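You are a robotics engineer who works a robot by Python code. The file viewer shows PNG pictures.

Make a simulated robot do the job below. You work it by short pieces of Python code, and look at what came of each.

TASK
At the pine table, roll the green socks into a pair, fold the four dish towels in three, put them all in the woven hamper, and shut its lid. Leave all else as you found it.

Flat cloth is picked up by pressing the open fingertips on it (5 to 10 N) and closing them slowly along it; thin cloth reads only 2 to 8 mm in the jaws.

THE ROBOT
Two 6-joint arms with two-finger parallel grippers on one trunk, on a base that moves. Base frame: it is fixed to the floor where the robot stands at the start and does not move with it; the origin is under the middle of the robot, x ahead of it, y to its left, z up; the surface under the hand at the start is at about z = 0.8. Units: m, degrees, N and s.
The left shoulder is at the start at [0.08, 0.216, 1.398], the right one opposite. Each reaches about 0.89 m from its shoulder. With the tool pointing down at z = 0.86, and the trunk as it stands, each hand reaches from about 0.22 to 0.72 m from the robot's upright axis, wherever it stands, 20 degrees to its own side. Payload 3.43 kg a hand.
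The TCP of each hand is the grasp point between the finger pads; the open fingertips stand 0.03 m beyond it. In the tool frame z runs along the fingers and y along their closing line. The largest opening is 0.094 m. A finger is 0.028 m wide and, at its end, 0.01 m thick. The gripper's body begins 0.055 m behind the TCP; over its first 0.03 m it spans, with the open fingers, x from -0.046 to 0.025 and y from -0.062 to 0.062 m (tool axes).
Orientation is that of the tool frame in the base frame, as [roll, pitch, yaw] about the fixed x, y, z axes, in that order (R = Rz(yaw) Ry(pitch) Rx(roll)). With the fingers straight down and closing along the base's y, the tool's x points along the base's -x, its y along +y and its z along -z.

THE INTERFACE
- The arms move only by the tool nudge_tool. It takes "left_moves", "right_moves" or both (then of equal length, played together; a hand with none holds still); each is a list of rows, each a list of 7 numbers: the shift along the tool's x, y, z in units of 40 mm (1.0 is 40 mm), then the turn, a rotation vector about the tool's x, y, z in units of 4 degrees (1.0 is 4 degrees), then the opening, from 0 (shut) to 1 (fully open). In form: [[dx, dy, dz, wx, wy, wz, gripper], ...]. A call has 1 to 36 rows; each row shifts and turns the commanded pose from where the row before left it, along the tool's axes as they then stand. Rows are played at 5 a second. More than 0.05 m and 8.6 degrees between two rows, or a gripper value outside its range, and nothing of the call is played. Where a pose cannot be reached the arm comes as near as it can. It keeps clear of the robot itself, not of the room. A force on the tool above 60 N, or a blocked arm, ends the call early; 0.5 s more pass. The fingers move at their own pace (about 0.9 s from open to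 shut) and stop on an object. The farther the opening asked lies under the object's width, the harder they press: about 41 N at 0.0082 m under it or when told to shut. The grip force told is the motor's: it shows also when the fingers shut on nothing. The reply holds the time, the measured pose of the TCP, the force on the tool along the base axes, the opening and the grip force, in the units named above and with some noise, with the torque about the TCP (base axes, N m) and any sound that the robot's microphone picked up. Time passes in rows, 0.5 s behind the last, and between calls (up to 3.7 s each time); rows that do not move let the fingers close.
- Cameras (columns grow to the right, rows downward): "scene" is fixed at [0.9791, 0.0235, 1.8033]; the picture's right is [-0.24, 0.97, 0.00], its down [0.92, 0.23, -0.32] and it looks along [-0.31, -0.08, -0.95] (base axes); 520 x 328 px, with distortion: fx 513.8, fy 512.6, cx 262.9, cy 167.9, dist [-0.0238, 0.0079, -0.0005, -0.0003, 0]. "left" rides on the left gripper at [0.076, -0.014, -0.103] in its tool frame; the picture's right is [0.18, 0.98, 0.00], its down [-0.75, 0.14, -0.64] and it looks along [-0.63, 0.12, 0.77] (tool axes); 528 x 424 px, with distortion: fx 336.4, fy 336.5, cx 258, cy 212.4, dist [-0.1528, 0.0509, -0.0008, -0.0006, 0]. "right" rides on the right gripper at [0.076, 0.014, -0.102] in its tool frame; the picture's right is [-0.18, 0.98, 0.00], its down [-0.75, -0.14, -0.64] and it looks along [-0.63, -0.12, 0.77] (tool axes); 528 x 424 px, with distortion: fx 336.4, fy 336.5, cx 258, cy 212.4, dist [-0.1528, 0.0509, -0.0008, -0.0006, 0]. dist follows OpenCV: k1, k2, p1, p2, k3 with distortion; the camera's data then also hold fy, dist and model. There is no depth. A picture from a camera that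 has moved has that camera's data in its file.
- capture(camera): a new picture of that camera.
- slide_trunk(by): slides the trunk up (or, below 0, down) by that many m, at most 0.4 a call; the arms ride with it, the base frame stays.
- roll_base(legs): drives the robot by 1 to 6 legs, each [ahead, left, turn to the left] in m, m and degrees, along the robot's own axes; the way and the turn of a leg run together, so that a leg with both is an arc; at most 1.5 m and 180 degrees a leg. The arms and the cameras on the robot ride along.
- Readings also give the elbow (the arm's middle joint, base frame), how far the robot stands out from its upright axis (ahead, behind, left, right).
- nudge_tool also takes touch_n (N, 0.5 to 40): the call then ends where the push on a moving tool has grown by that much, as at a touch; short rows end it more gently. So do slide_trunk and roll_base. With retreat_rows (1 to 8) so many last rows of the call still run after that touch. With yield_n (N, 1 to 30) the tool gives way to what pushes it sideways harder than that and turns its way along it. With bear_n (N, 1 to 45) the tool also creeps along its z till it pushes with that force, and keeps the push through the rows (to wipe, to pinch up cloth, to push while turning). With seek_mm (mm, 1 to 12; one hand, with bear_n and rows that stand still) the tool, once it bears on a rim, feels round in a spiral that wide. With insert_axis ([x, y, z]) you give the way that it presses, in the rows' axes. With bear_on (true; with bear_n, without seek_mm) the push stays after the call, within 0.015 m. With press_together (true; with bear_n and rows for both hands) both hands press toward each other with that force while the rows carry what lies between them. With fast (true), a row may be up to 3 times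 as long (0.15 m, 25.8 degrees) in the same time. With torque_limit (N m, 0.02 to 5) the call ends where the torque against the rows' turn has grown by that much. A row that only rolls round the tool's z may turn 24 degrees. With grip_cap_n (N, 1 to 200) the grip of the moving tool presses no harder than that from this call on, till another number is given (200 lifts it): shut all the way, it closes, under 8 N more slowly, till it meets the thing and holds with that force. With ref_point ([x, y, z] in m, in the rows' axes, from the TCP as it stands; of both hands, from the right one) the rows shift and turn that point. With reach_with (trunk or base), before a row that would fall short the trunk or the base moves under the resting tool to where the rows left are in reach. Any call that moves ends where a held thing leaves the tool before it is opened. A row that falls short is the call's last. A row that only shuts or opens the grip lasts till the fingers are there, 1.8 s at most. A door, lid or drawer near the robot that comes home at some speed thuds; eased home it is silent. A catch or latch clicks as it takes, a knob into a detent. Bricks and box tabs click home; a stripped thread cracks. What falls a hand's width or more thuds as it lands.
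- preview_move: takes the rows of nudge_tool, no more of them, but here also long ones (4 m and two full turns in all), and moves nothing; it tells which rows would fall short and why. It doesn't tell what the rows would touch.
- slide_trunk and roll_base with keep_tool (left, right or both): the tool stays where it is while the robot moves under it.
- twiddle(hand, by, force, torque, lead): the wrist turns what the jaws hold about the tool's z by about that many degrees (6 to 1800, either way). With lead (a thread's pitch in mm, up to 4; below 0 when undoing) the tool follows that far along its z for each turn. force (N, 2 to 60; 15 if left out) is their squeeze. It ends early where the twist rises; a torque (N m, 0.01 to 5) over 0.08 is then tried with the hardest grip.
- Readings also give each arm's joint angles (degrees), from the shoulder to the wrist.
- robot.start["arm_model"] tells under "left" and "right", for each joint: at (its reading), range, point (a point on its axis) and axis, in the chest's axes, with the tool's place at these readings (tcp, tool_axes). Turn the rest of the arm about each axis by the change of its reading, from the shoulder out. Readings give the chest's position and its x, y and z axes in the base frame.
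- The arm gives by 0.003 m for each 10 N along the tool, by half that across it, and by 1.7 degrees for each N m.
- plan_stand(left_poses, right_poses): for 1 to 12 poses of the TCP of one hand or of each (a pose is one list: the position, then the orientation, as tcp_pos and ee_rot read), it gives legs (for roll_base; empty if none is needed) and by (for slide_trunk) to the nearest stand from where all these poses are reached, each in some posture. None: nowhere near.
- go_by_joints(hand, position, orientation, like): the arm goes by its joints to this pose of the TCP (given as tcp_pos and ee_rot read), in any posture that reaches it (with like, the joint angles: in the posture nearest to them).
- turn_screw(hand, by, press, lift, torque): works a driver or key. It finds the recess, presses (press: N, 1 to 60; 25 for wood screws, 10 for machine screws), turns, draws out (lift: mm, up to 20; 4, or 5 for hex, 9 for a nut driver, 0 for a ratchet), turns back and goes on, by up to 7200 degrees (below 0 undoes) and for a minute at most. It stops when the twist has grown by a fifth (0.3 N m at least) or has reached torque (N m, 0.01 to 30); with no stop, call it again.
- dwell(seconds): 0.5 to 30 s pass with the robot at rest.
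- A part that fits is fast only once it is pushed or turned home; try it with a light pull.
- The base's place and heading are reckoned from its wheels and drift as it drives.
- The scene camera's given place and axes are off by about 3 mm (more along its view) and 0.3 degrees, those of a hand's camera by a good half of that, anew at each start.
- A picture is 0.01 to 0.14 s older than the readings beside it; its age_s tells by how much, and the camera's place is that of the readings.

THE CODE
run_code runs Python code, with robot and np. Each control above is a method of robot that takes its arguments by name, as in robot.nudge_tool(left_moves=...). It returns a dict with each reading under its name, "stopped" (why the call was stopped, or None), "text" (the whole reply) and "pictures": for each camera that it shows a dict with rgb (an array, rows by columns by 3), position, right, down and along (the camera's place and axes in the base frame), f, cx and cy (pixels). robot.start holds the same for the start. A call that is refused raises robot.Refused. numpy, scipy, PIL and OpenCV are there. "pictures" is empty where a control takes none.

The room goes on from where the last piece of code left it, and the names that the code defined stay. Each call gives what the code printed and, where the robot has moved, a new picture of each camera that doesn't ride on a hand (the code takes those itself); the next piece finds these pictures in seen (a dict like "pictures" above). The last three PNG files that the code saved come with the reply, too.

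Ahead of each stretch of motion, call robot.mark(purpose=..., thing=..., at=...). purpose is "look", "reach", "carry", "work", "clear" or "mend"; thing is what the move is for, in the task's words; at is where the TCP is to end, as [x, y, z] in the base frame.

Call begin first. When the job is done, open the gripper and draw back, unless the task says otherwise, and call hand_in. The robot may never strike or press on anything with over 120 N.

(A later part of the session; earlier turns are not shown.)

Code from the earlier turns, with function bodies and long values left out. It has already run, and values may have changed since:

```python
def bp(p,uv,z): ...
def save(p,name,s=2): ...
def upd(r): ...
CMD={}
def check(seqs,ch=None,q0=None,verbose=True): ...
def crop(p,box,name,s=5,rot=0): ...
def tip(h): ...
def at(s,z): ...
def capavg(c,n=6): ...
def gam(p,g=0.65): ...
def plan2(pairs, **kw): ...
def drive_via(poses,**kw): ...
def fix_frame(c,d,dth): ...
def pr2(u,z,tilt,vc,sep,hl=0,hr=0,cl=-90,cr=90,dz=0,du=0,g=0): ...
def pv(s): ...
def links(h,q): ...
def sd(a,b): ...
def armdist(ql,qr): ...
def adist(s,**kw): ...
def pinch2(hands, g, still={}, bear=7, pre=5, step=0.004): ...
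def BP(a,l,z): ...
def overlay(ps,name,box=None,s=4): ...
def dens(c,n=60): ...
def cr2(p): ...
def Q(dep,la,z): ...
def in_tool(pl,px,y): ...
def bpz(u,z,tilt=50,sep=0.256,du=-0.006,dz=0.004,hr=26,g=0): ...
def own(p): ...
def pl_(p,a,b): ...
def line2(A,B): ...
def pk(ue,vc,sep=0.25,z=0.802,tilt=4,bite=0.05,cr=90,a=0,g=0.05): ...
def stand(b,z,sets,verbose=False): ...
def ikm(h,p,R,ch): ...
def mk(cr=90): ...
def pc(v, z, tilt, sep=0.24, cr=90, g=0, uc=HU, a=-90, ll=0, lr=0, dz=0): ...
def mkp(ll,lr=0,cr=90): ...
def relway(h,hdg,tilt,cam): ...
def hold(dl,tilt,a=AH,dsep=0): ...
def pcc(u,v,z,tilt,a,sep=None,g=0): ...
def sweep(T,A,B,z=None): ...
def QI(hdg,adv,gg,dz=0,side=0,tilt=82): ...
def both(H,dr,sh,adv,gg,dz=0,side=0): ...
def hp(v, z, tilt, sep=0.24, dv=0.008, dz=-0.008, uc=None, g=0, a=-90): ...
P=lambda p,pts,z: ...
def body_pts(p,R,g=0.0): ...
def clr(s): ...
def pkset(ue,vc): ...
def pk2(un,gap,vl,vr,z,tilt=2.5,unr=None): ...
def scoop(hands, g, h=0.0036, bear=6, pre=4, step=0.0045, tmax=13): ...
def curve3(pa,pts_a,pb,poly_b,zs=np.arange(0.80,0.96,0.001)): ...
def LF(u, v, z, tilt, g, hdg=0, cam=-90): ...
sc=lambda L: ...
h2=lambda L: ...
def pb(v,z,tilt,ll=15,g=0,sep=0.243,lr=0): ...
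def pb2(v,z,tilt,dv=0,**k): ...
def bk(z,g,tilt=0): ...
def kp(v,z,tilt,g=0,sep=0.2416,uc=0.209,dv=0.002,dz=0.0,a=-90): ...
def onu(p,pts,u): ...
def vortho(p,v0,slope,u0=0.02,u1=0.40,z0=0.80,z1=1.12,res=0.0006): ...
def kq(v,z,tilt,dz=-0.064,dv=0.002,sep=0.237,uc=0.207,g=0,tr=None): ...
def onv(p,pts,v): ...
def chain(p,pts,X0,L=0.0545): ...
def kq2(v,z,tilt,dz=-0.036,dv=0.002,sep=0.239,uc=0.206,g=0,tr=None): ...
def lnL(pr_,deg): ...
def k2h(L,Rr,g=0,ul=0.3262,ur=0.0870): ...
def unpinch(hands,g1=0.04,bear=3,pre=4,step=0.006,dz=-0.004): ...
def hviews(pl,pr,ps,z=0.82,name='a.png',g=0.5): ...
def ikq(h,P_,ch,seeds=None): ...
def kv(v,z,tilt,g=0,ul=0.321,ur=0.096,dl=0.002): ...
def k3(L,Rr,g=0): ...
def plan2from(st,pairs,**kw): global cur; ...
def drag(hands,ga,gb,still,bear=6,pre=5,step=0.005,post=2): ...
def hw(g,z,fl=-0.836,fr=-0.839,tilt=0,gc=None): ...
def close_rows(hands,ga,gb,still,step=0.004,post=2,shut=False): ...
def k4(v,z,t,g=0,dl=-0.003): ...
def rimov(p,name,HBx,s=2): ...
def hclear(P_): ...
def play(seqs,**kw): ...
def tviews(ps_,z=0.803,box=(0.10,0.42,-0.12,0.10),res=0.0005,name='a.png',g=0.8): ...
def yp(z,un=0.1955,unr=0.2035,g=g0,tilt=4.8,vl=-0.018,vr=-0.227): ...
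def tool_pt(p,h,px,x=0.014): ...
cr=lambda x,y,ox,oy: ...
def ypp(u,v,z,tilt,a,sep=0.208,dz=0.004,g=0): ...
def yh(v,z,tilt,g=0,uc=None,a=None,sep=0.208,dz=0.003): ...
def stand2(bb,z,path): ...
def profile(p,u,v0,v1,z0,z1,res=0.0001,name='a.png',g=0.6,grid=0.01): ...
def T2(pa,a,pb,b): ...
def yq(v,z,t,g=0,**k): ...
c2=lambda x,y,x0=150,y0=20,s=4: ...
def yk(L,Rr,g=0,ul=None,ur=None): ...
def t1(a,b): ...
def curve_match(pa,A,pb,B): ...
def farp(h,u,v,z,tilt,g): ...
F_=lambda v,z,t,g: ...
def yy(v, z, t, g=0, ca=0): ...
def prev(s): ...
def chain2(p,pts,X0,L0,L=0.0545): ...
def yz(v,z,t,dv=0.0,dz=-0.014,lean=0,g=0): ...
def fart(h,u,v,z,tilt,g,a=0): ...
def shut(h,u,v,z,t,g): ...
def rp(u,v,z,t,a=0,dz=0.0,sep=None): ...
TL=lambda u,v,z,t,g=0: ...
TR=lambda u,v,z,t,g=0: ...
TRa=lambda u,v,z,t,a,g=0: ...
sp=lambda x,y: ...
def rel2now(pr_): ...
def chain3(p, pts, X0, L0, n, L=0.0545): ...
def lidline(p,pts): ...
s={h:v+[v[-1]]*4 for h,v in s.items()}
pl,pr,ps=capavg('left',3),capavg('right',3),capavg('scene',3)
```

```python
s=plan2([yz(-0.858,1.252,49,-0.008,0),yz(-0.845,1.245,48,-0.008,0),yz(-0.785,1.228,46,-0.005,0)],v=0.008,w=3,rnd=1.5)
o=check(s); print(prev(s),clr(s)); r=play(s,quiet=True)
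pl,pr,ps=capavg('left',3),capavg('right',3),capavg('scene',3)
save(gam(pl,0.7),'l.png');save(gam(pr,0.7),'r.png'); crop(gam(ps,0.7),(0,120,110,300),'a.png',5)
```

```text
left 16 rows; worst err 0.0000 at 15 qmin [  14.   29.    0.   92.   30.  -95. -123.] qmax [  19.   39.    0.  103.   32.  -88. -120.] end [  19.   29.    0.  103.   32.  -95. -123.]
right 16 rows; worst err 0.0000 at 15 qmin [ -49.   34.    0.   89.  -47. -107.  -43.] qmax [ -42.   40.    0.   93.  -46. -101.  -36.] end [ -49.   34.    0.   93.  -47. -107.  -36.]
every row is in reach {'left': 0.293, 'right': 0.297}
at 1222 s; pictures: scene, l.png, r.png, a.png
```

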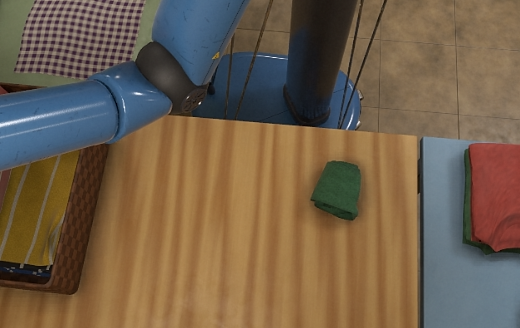

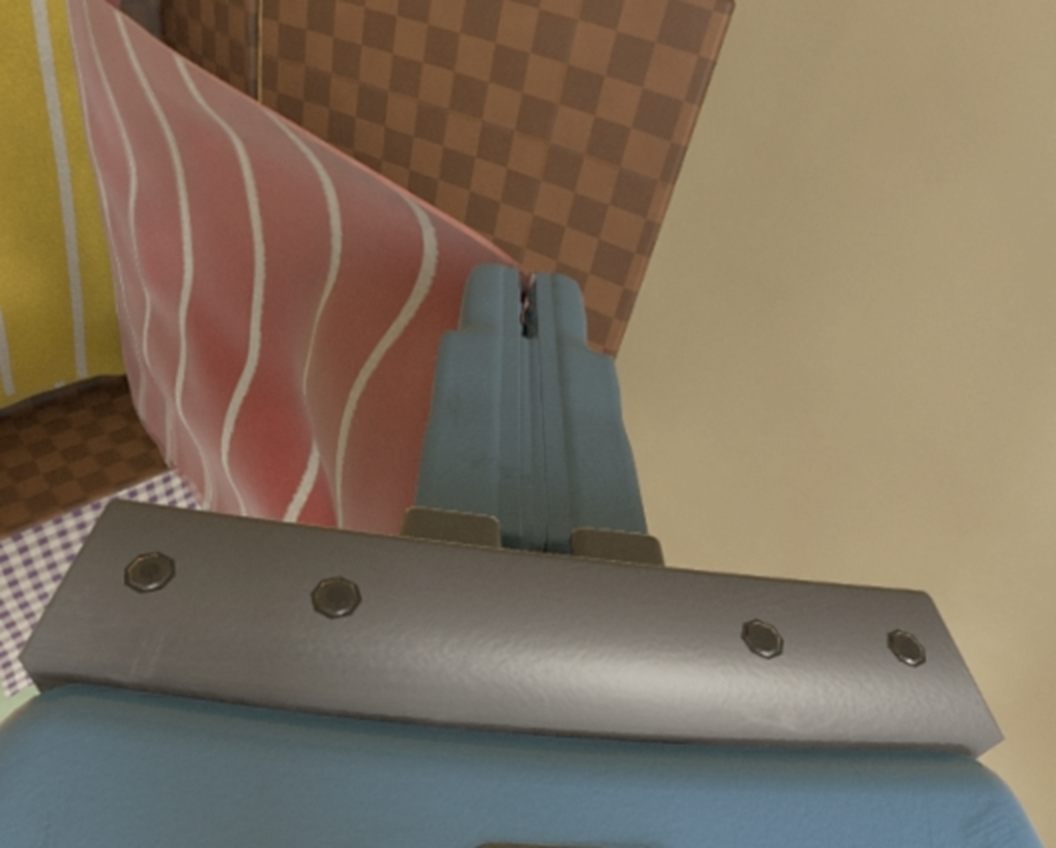

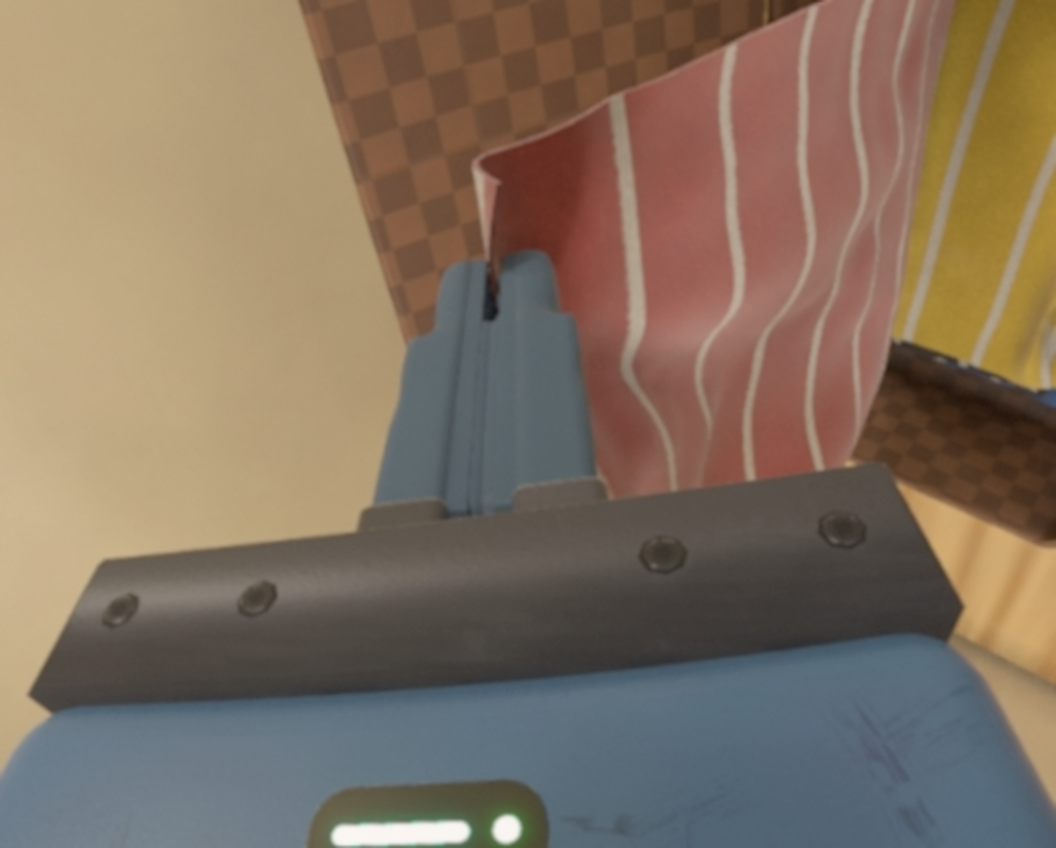

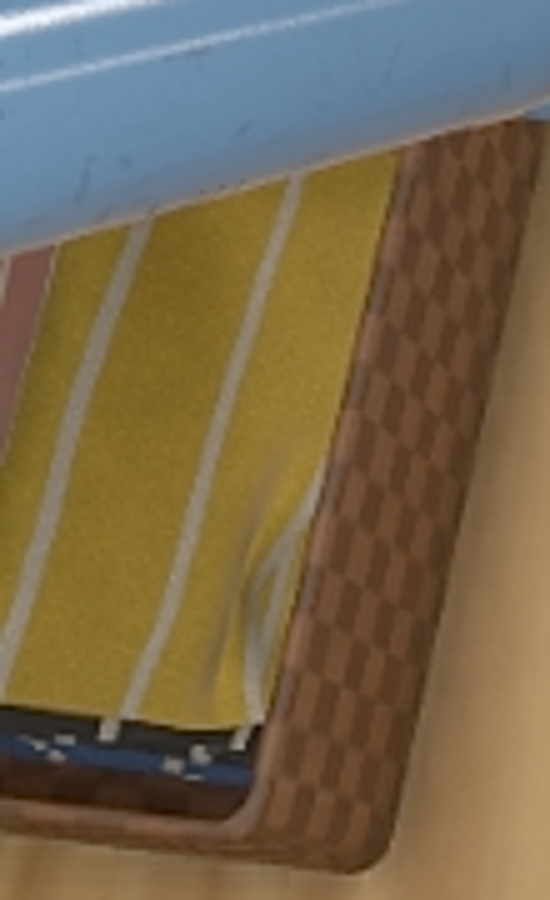

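```python
pl=capavg('left',8); ps=capavg('scene',8)
crop(gam(pl,0.6),(25,0,115,55),'a.png',12); crop(gam(ps,0.7),(0,155,40,225),'b.png',12)
print(P(pl,[(125,5),(148,5),(150,25),(163,40)],0.815))
print(chain2(pr,[(633,230),(733,230),(808,210),(863,190),(898,160),(917,140)],tip('right'),0.046))
print(chain2(pl,[(430,240),(335,220),(255,180),(183,170),(130,160),(98,150)],tip('left'),0.046))
print(P(pl,[(70,5),(90,130),(112,260),(126,370)],0.826))
```

```text
[array([ 0.311, -0.862,  0.815]), array([ 0.311, -0.876,  0.815]), array([ 0.299, -0.876,  0.815]), array([ 0.29 , -0.884,  0.815])]
[[-0.785  1.228]
 [-0.788  1.182]
 [-0.791  1.128]
 [-0.791  1.073]
 [-0.791  1.019]
 [-0.796  0.964]
 [-0.805  0.911]]
[[-0.79   1.228]
 [-0.803  1.184]
 [-0.81   1.13 ]
 [-0.81   1.076]
 [-0.804  1.021]
 [-0.8    0.967]
 [-0.802  0.913]]
[array([ 0.313, -0.826,  0.826]), array([ 0.239, -0.825,  0.826]), array([ 0.144, -0.825,  0.826]), array([ 0.045, -0.819,  0.826])]
at 1222 s; pictures: a.png, b.png
```

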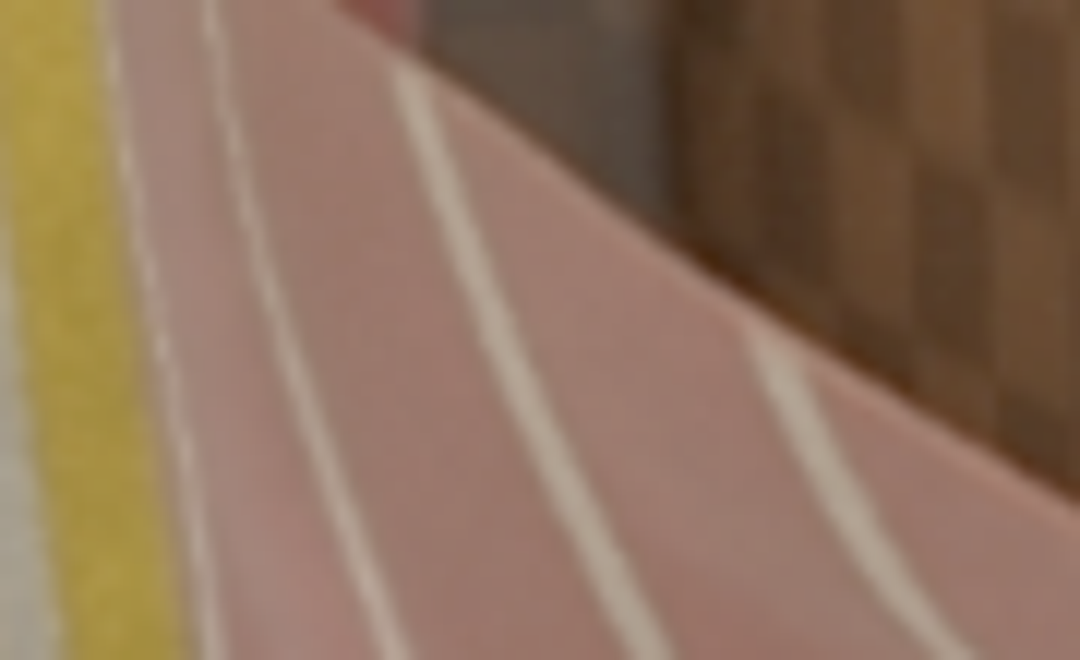

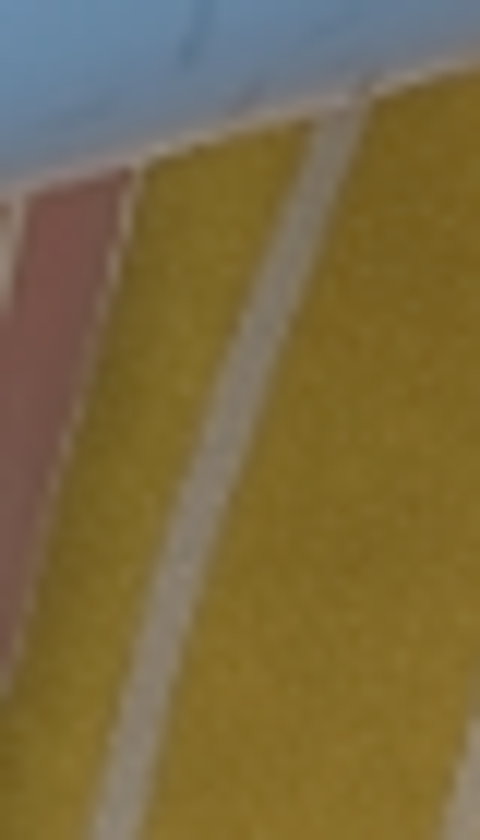

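```python
s=plan2([yz(-0.738,1.205,44,-0.003,0),yz(-0.722,1.165,39,-0.002,0)],v=0.009,w=3,rnd=1.5)
o=check(s); print(prev(s),clr(s)); r=play(s,quiet=True)
pl,pr,ps=capavg('left',4),capavg('right',3),capavg('scene',6)
save(gam(pl,0.7),'l.png');save(gam(pr,0.7),'r.png'); crop(gam(ps,0.7),(0,160,90,290),'a.png',7)
```

```text
left 12 rows; worst err 0.0000 at 7 qmin [  20.   21.    0.  103.   30.  -99. -129.] qmax [  24.   28.    0.  108.   33.  -95. -123.] end [  24.   21.    0.  106.   30.  -99. -129.]
right 12 rows; worst err 0.0000 at 0 qmin [ -54.   30.    0.   92.  -47. -109.  -36.] qmax [ -49.   34.    0.   94.  -41. -107.  -27.] end [ -54.   30.    0.   92.  -41. -109.  -27.]
every row is in reach {'left': 0.183, 'right': 0.179}
at 1225 s; pictures: scene, l.png, r.png, a.png
```

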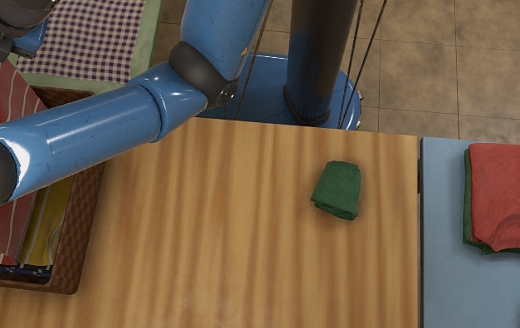

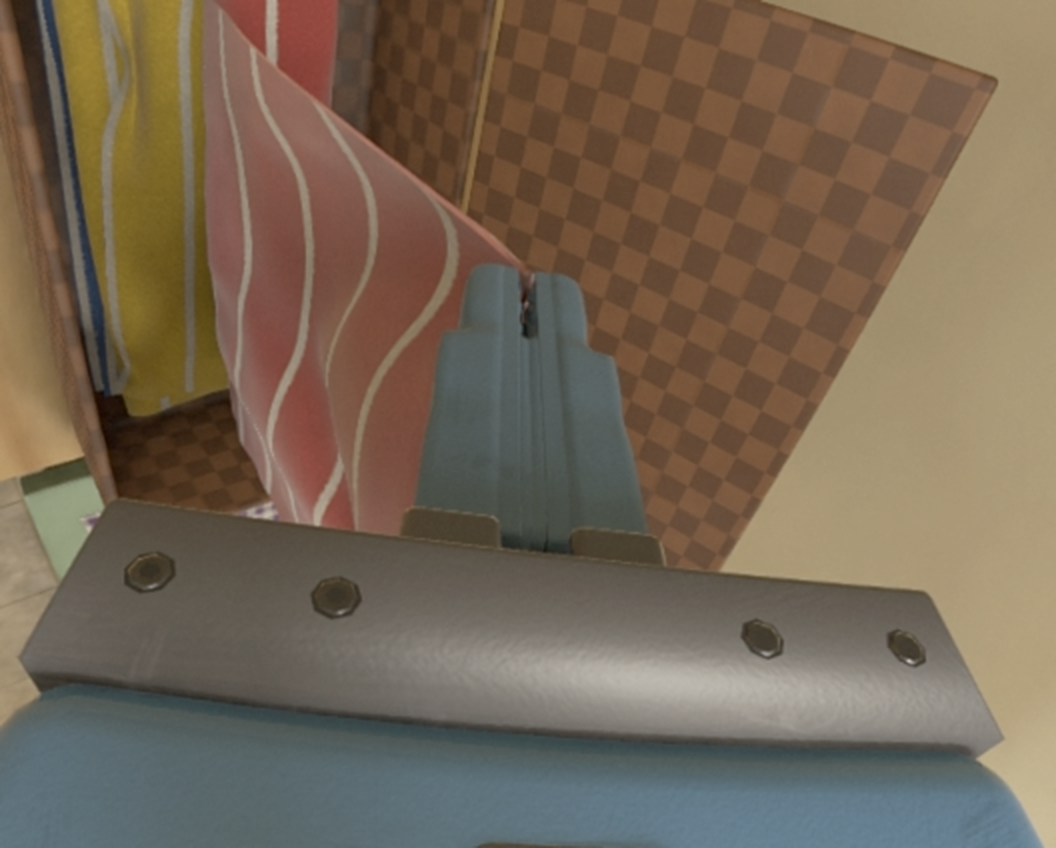

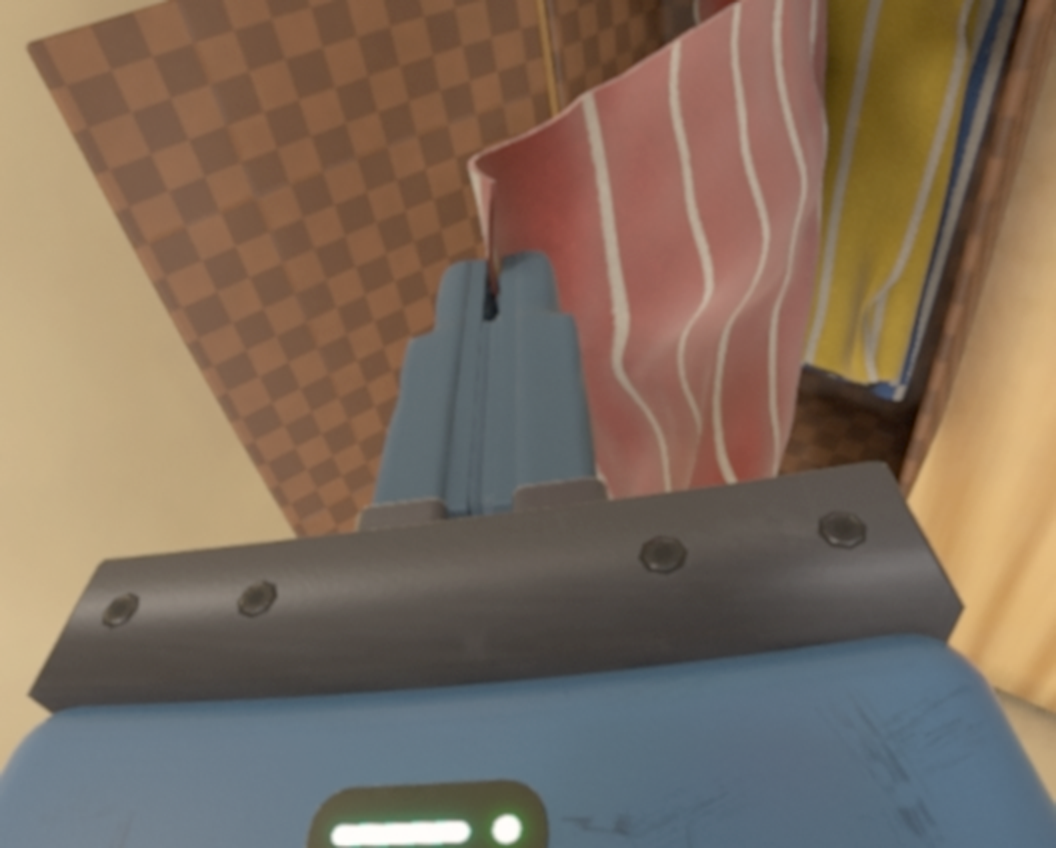

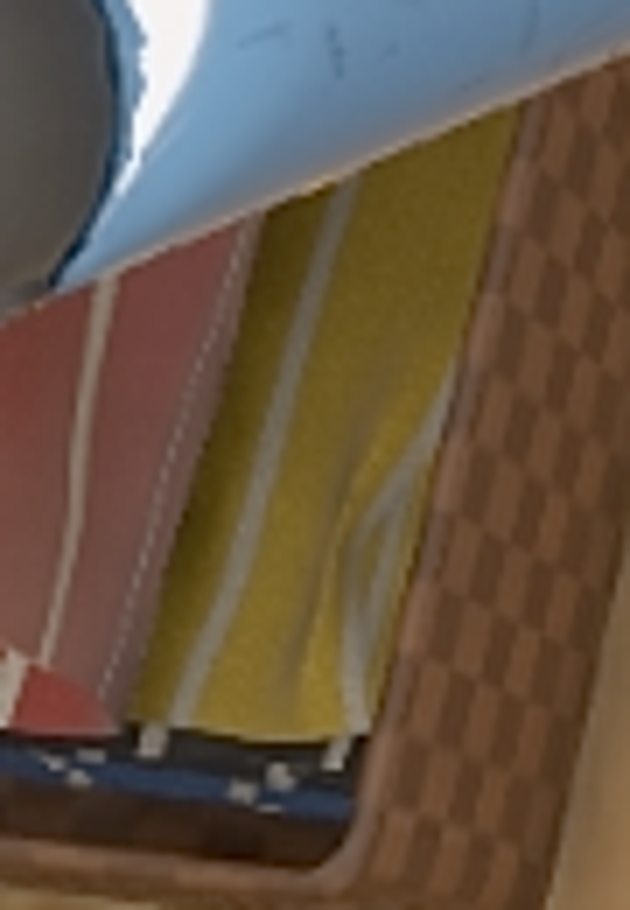

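```python
print('s8',P(pl,[(271,5),(272,55)],0.826),'edge',P(pl,[(337,5),(333,100)],0.822))
print('right edge',P(pr,[(698,5),(700,20),(694,5)],0.822))
print('foot',P(pl,[(204,10),(207,150),(214,290),(228,380)],0.832),P(pr,[(826,10),(826,150),(815,300)],0.832))
print(chain2(pr,[(608,230),(697,230),(762,220),(803,190)],tip('right'),0.046))
print(chain2(pl,[(450,240),(372,220),(303,200),(240,170)],tip('left'),0.046))
crop(gam(pl,0.6),(95,0,195,65),'a.png',10); crop(gam(pr,0.6),(325,0,425,50),'b.png',10)
```

```text
s8 [array([ 0.329, -0.805,  0.826]), array([ 0.301, -0.806,  0.826])] edge [array([ 0.331, -0.851,  0.822]), array([ 0.27 , -0.851,  0.822])]
right edge [array([ 0.094, -0.848,  0.822]), array([ 0.103, -0.847,  0.822]), array([ 0.094, -0.851,  0.822])]
foot [array([ 0.327, -0.763,  0.832]), array([ 0.246, -0.76 ,  0.832]), array([ 0.146, -0.758,  0.832]), array([ 0.065, -0.762,  0.832])] [array([ 0.097, -0.764,  0.832]), array([ 0.178, -0.759,  0.832]), array([ 0.287, -0.758,  0.832])]
[[-0.722  1.165]
 [-0.727  1.119]
 [-0.729  1.064]
 [-0.728  1.01 ]
 [-0.73   0.956]]
[[-0.724  1.165]
 [-0.737  1.121]
 [-0.744  1.067]
 [-0.743  1.012]
 [-0.736  0.958]]
at 1225 s; pictures: a.png, b.png
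```

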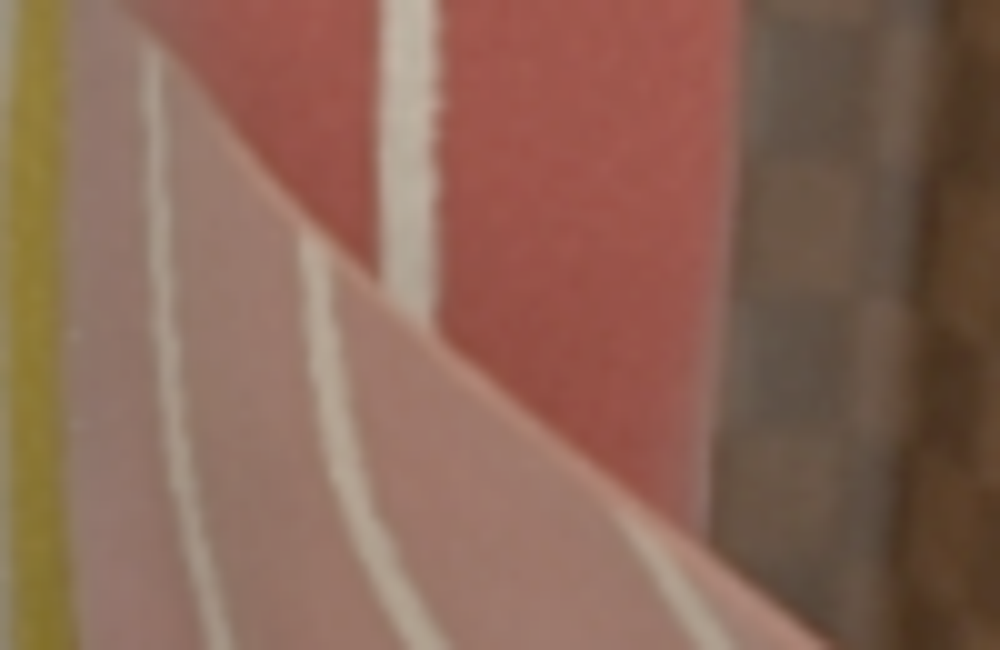

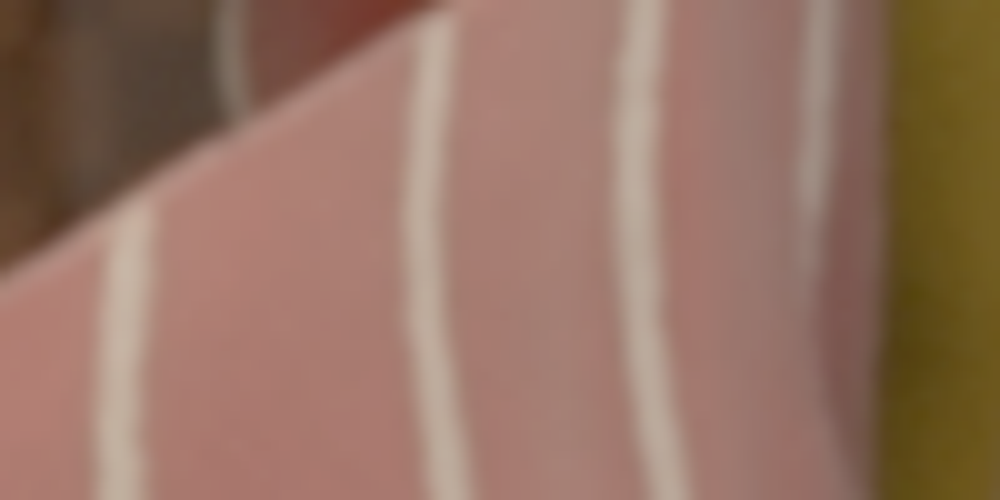

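```python
s=plan2([yz(-0.716,1.143,37,0,0),yz(-0.720,1.125,35,0,0),yz(-0.746,1.101,34,0.002,0),yz(-0.789,1.057,32,0.003,0)],v=0.011,w=3,rnd=1)
o=check(s); print(prev(s),clr(s)); r=play(s,quiet=True)
pl,pr,ps=capavg('left',4),capavg('right',3),capavg('scene',4)
save(gam(pl,0.7),'l.png');save(gam(pr,0.7),'r.png'); hviews(pl,pr,ps,0.83,'t.png',g=0.7)
```

```text
left 14 rows; worst err 0.0000 at 12 qmin [  16.   20.    0.   83.   21.  -99. -131.] qmax [  24.   25.    0.  106.   29.  -84. -129.] end [  16.   25.    0.   83.   21.  -84. -131.]
right 14 rows; worst err 0.0000 at 12 qmin [ -54.   28.    0.   76.  -41. -109.  -27.] qmax [-44.  30.   0.  92. -30. -93. -24.] end [-44.  29.   0.  76. -30. -93. -24.]
every row is in reach {'left': 0.11, 'right': 0.101}
at 1228 s; pictures: scene, l.png, r.png, t.png
```

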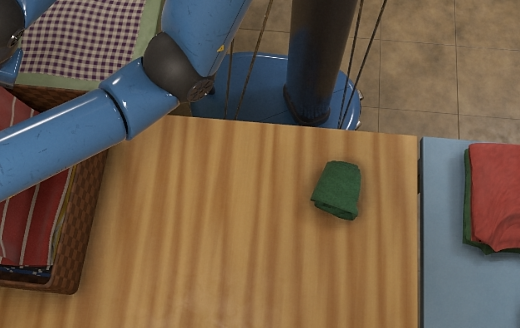

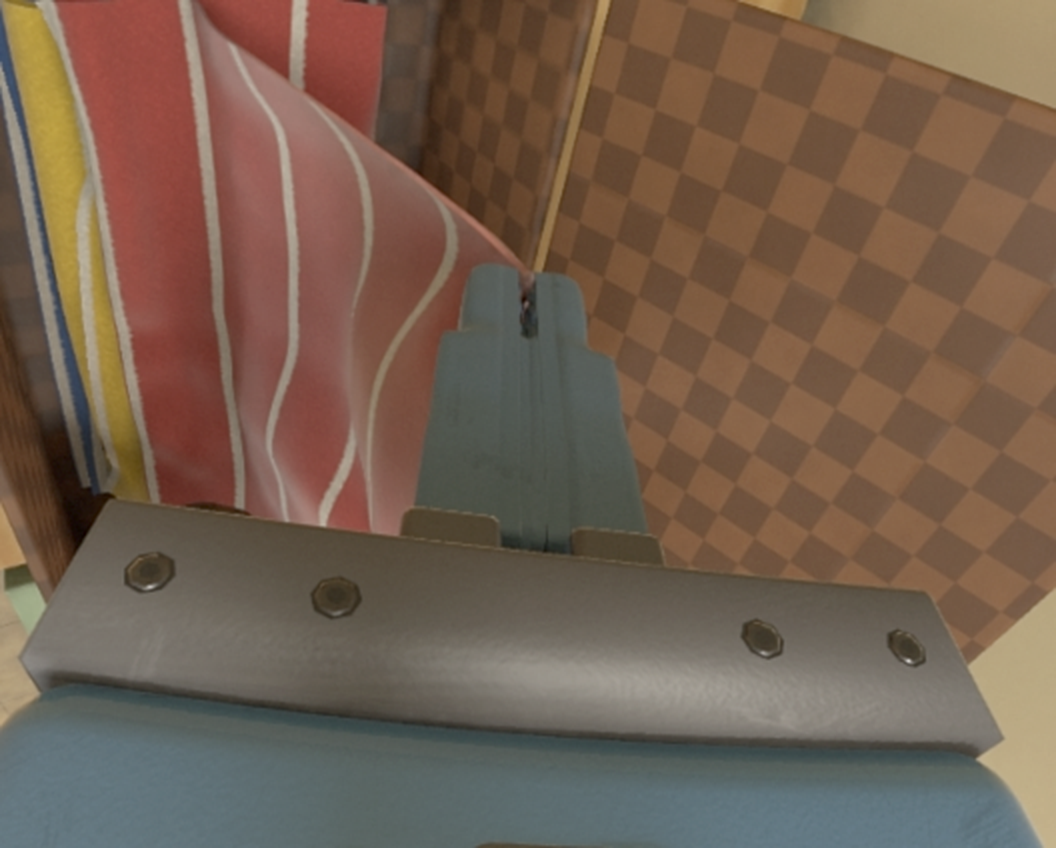

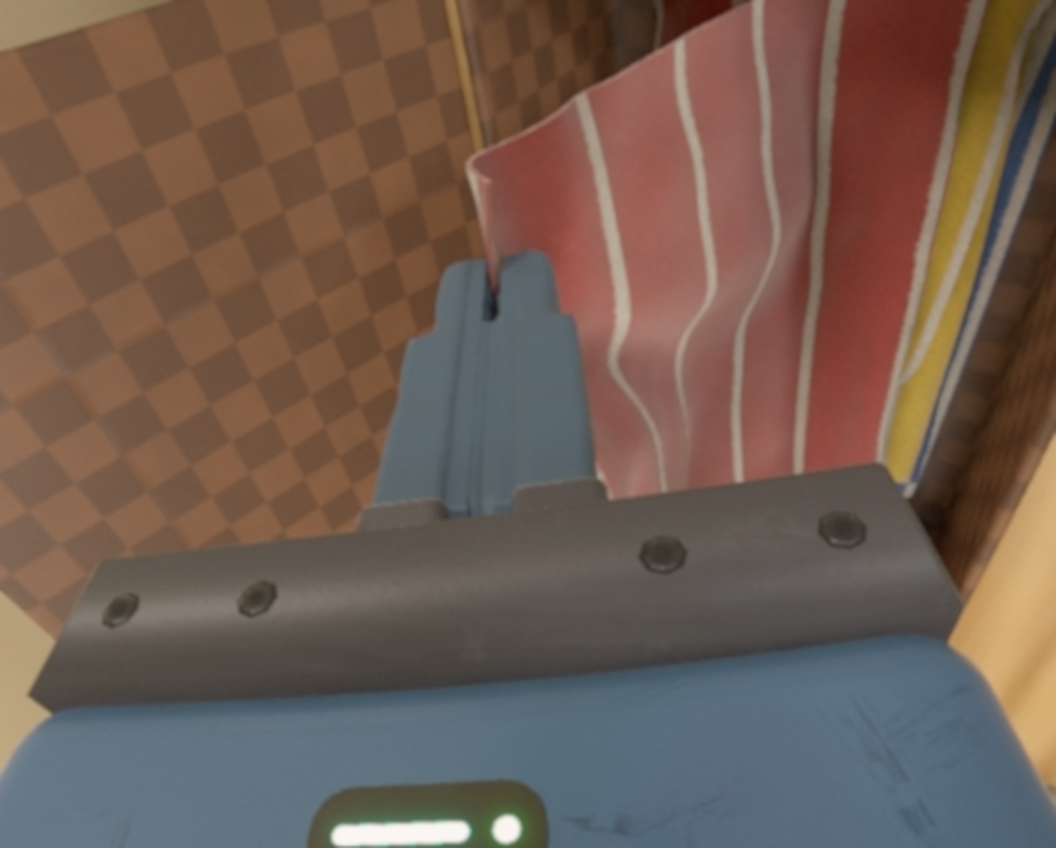

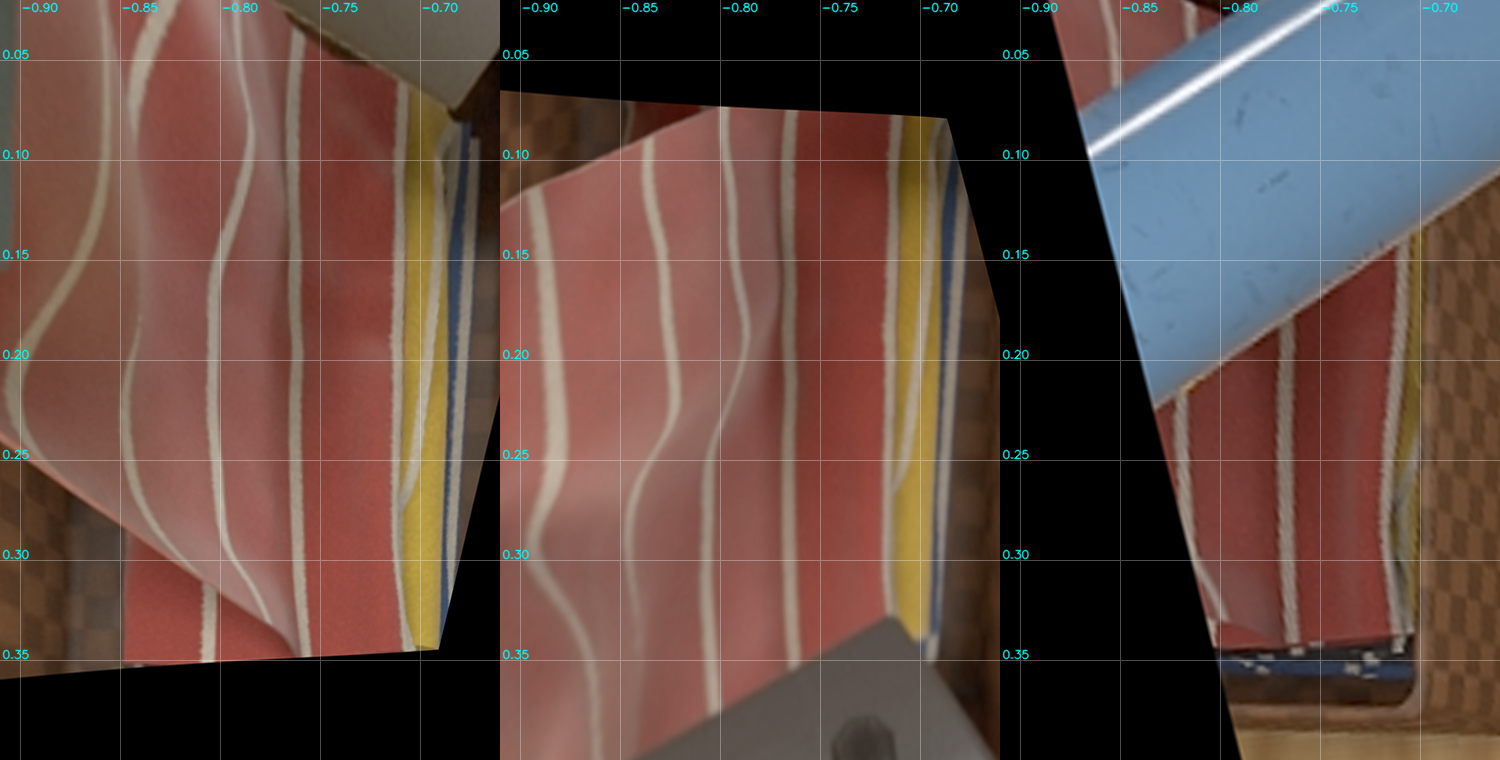

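```python
s=plan2([yz(-0.845,0.987,30,0.002,0),yz(-0.847,0.964,29,0.002,0),yz(-0.832,0.943,26,0.001,0)],v=0.011,w=3,rnd=1)
o=check(s); print(prev(s),clr(s)); r=play(s,quiet=True)
pl,pr,ps=capavg('left',4),capavg('right',3),capavg('scene',4)
save(gam(pl,0.7),'l.png');save(gam(pr,0.7),'r.png'); hviews(pl,pr,ps,0.83,'t.png',g=0.7)
```

```text
left 14 rows; worst err 0.0000 at 9 qmin [  11.   25.    0.   47.   18.  -83. -134.] qmax [  16.   35.    0.   82.   21.  -63. -131.] end [  11.   35.    0.   47.   18.  -63. -134.]
right 14 rows; worst err 0.0000 at 10 qmin [-44.  29.   0.  48. -30. -93. -24.] qmax [-37.  35.   0.  76. -25. -72. -20.] end [-38.  35.   0.  48. -25. -72. -20.]
every row is in reach {'left': 0.04, 'right': 0.032}
at 1232 s; pictures: scene, l.png, r.png, t.png
```

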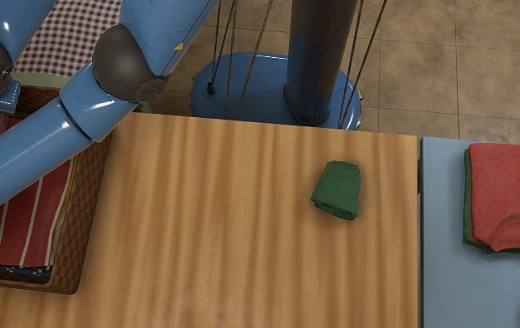

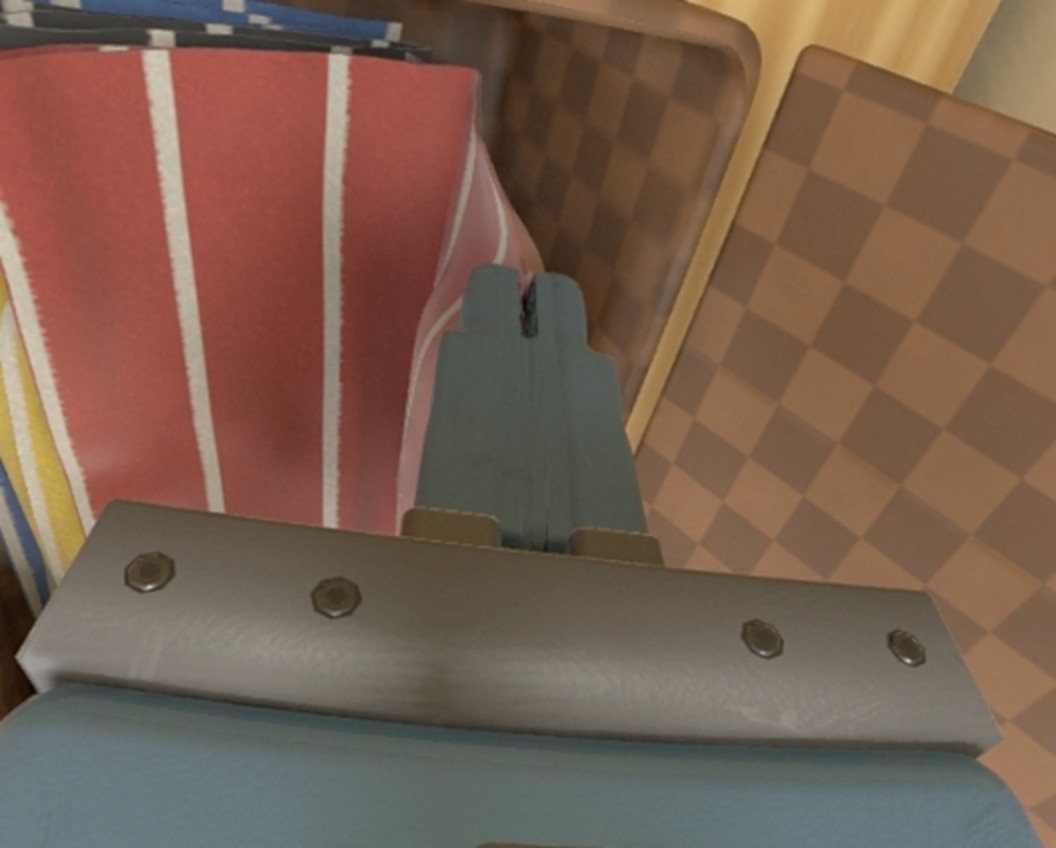

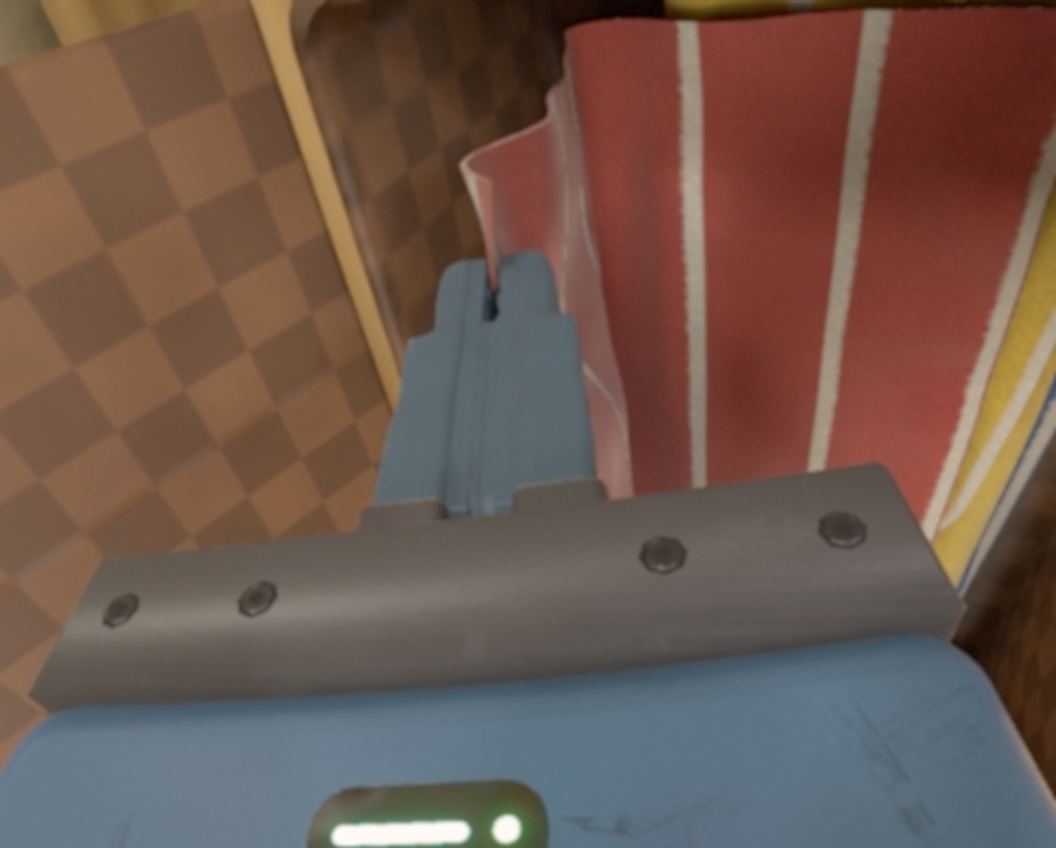

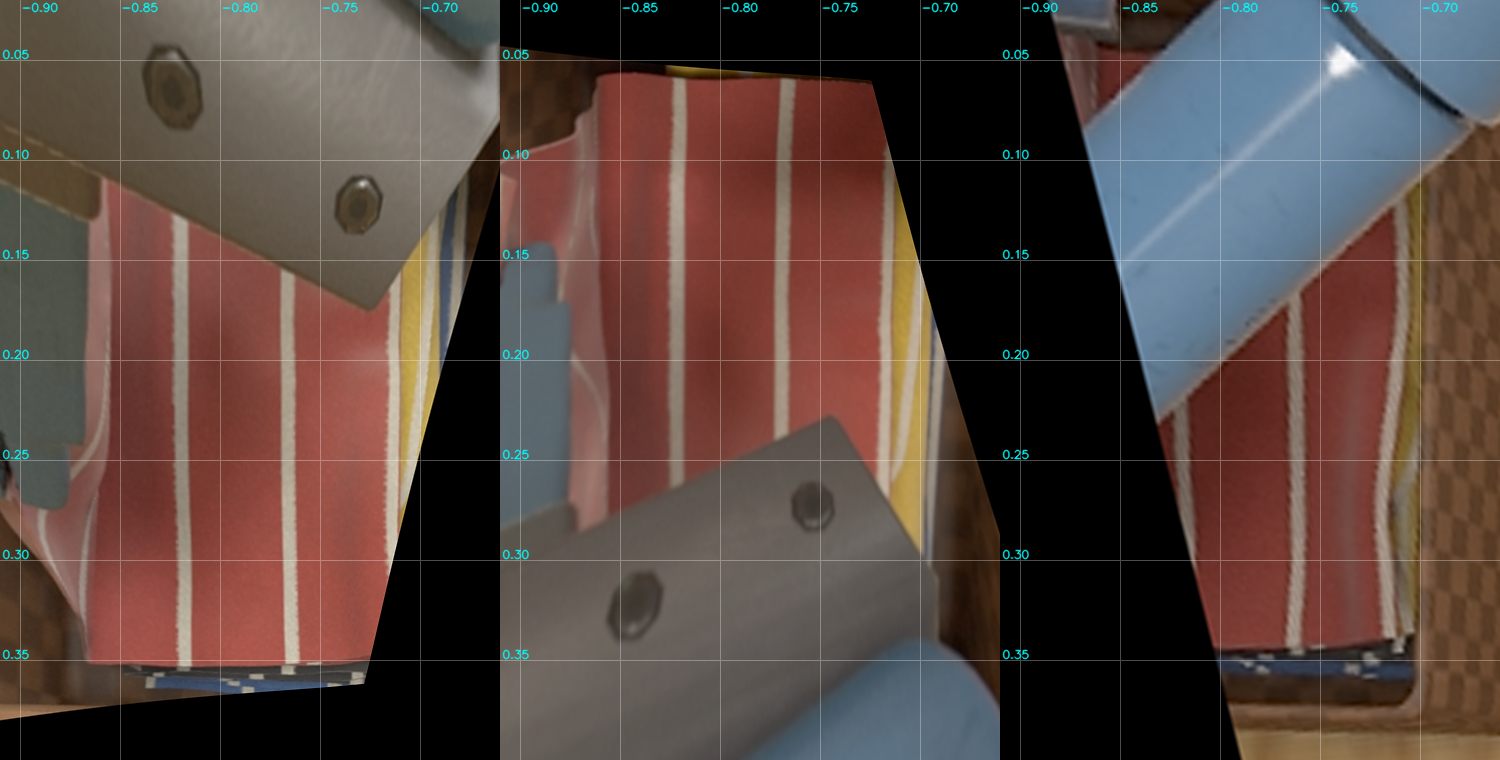

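```python
r=upd(robot.slide_trunk(by=-0.117,keep_tool='both')); CMD.clear()
UL,UR=0.332,0.099
s=plan2([yz(-0.80,0.906,18,0,0),yz(-0.762,0.868,9,0,0),yz(-0.738,0.85,4,0,0)],v=0.011,w=3,rnd=1); o=check(s); print(prev(s),clr(s),min(adist(s))); r=play(s)
pl,pr,ps=capavg('left',4),capavg('right',3),capavg('scene',3)
save(gam(pl,0.7),'l.png');save(gam(pr,0.7),'r.png'); hviews(pl,pr,ps,0.833,'t.png',g=0.7)
```

```text
left 13 rows; worst err 0.0000 at 9 qmin [  11.   33.    0.   59.    3.  -89. -129.] qmax [  12.   34.    0.   70.   15.  -84. -127.] end [  12.   33.    0.   59.    3.  -89. -129.]
right 13 rows; worst err 0.0000 at 9 qmin [-38.  33.   0.  59. -23. -93. -28.] qmax [-38.  34.   0.  70.  -4. -91. -24.] end [-38.  33.   0.  59.  -4. -91. -24.]
every row is in reach {'left': 0.017, 'right': 0.023} 0.18
t 1237.1 stopped: None
  left [ 0.3319 -0.7349  0.8789] z [-0.   -0.07 -1.  ] y [-0.01 -1.    0.07] F [-1.  -2.4  0.8] gap 0.002 gf 4.6 q [12, 33, 0, 59, 2, -89, -130]
  right [ 0.098  -0.7357  0.8788] z [ 0.   -0.07 -1.  ] y [-0.    1.   -0.07] F [-1.9  0.4 -0.9] gap 0.0017 gf 40.6 q [-38, 32, 0, 60, -3, -90, -25]
  base [ -0.246  -0.325 -62.6  ] chest z 1.393
  | stops so far: 1
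at 1237 s; pictures: scene, l.png, r.png, t.png
```

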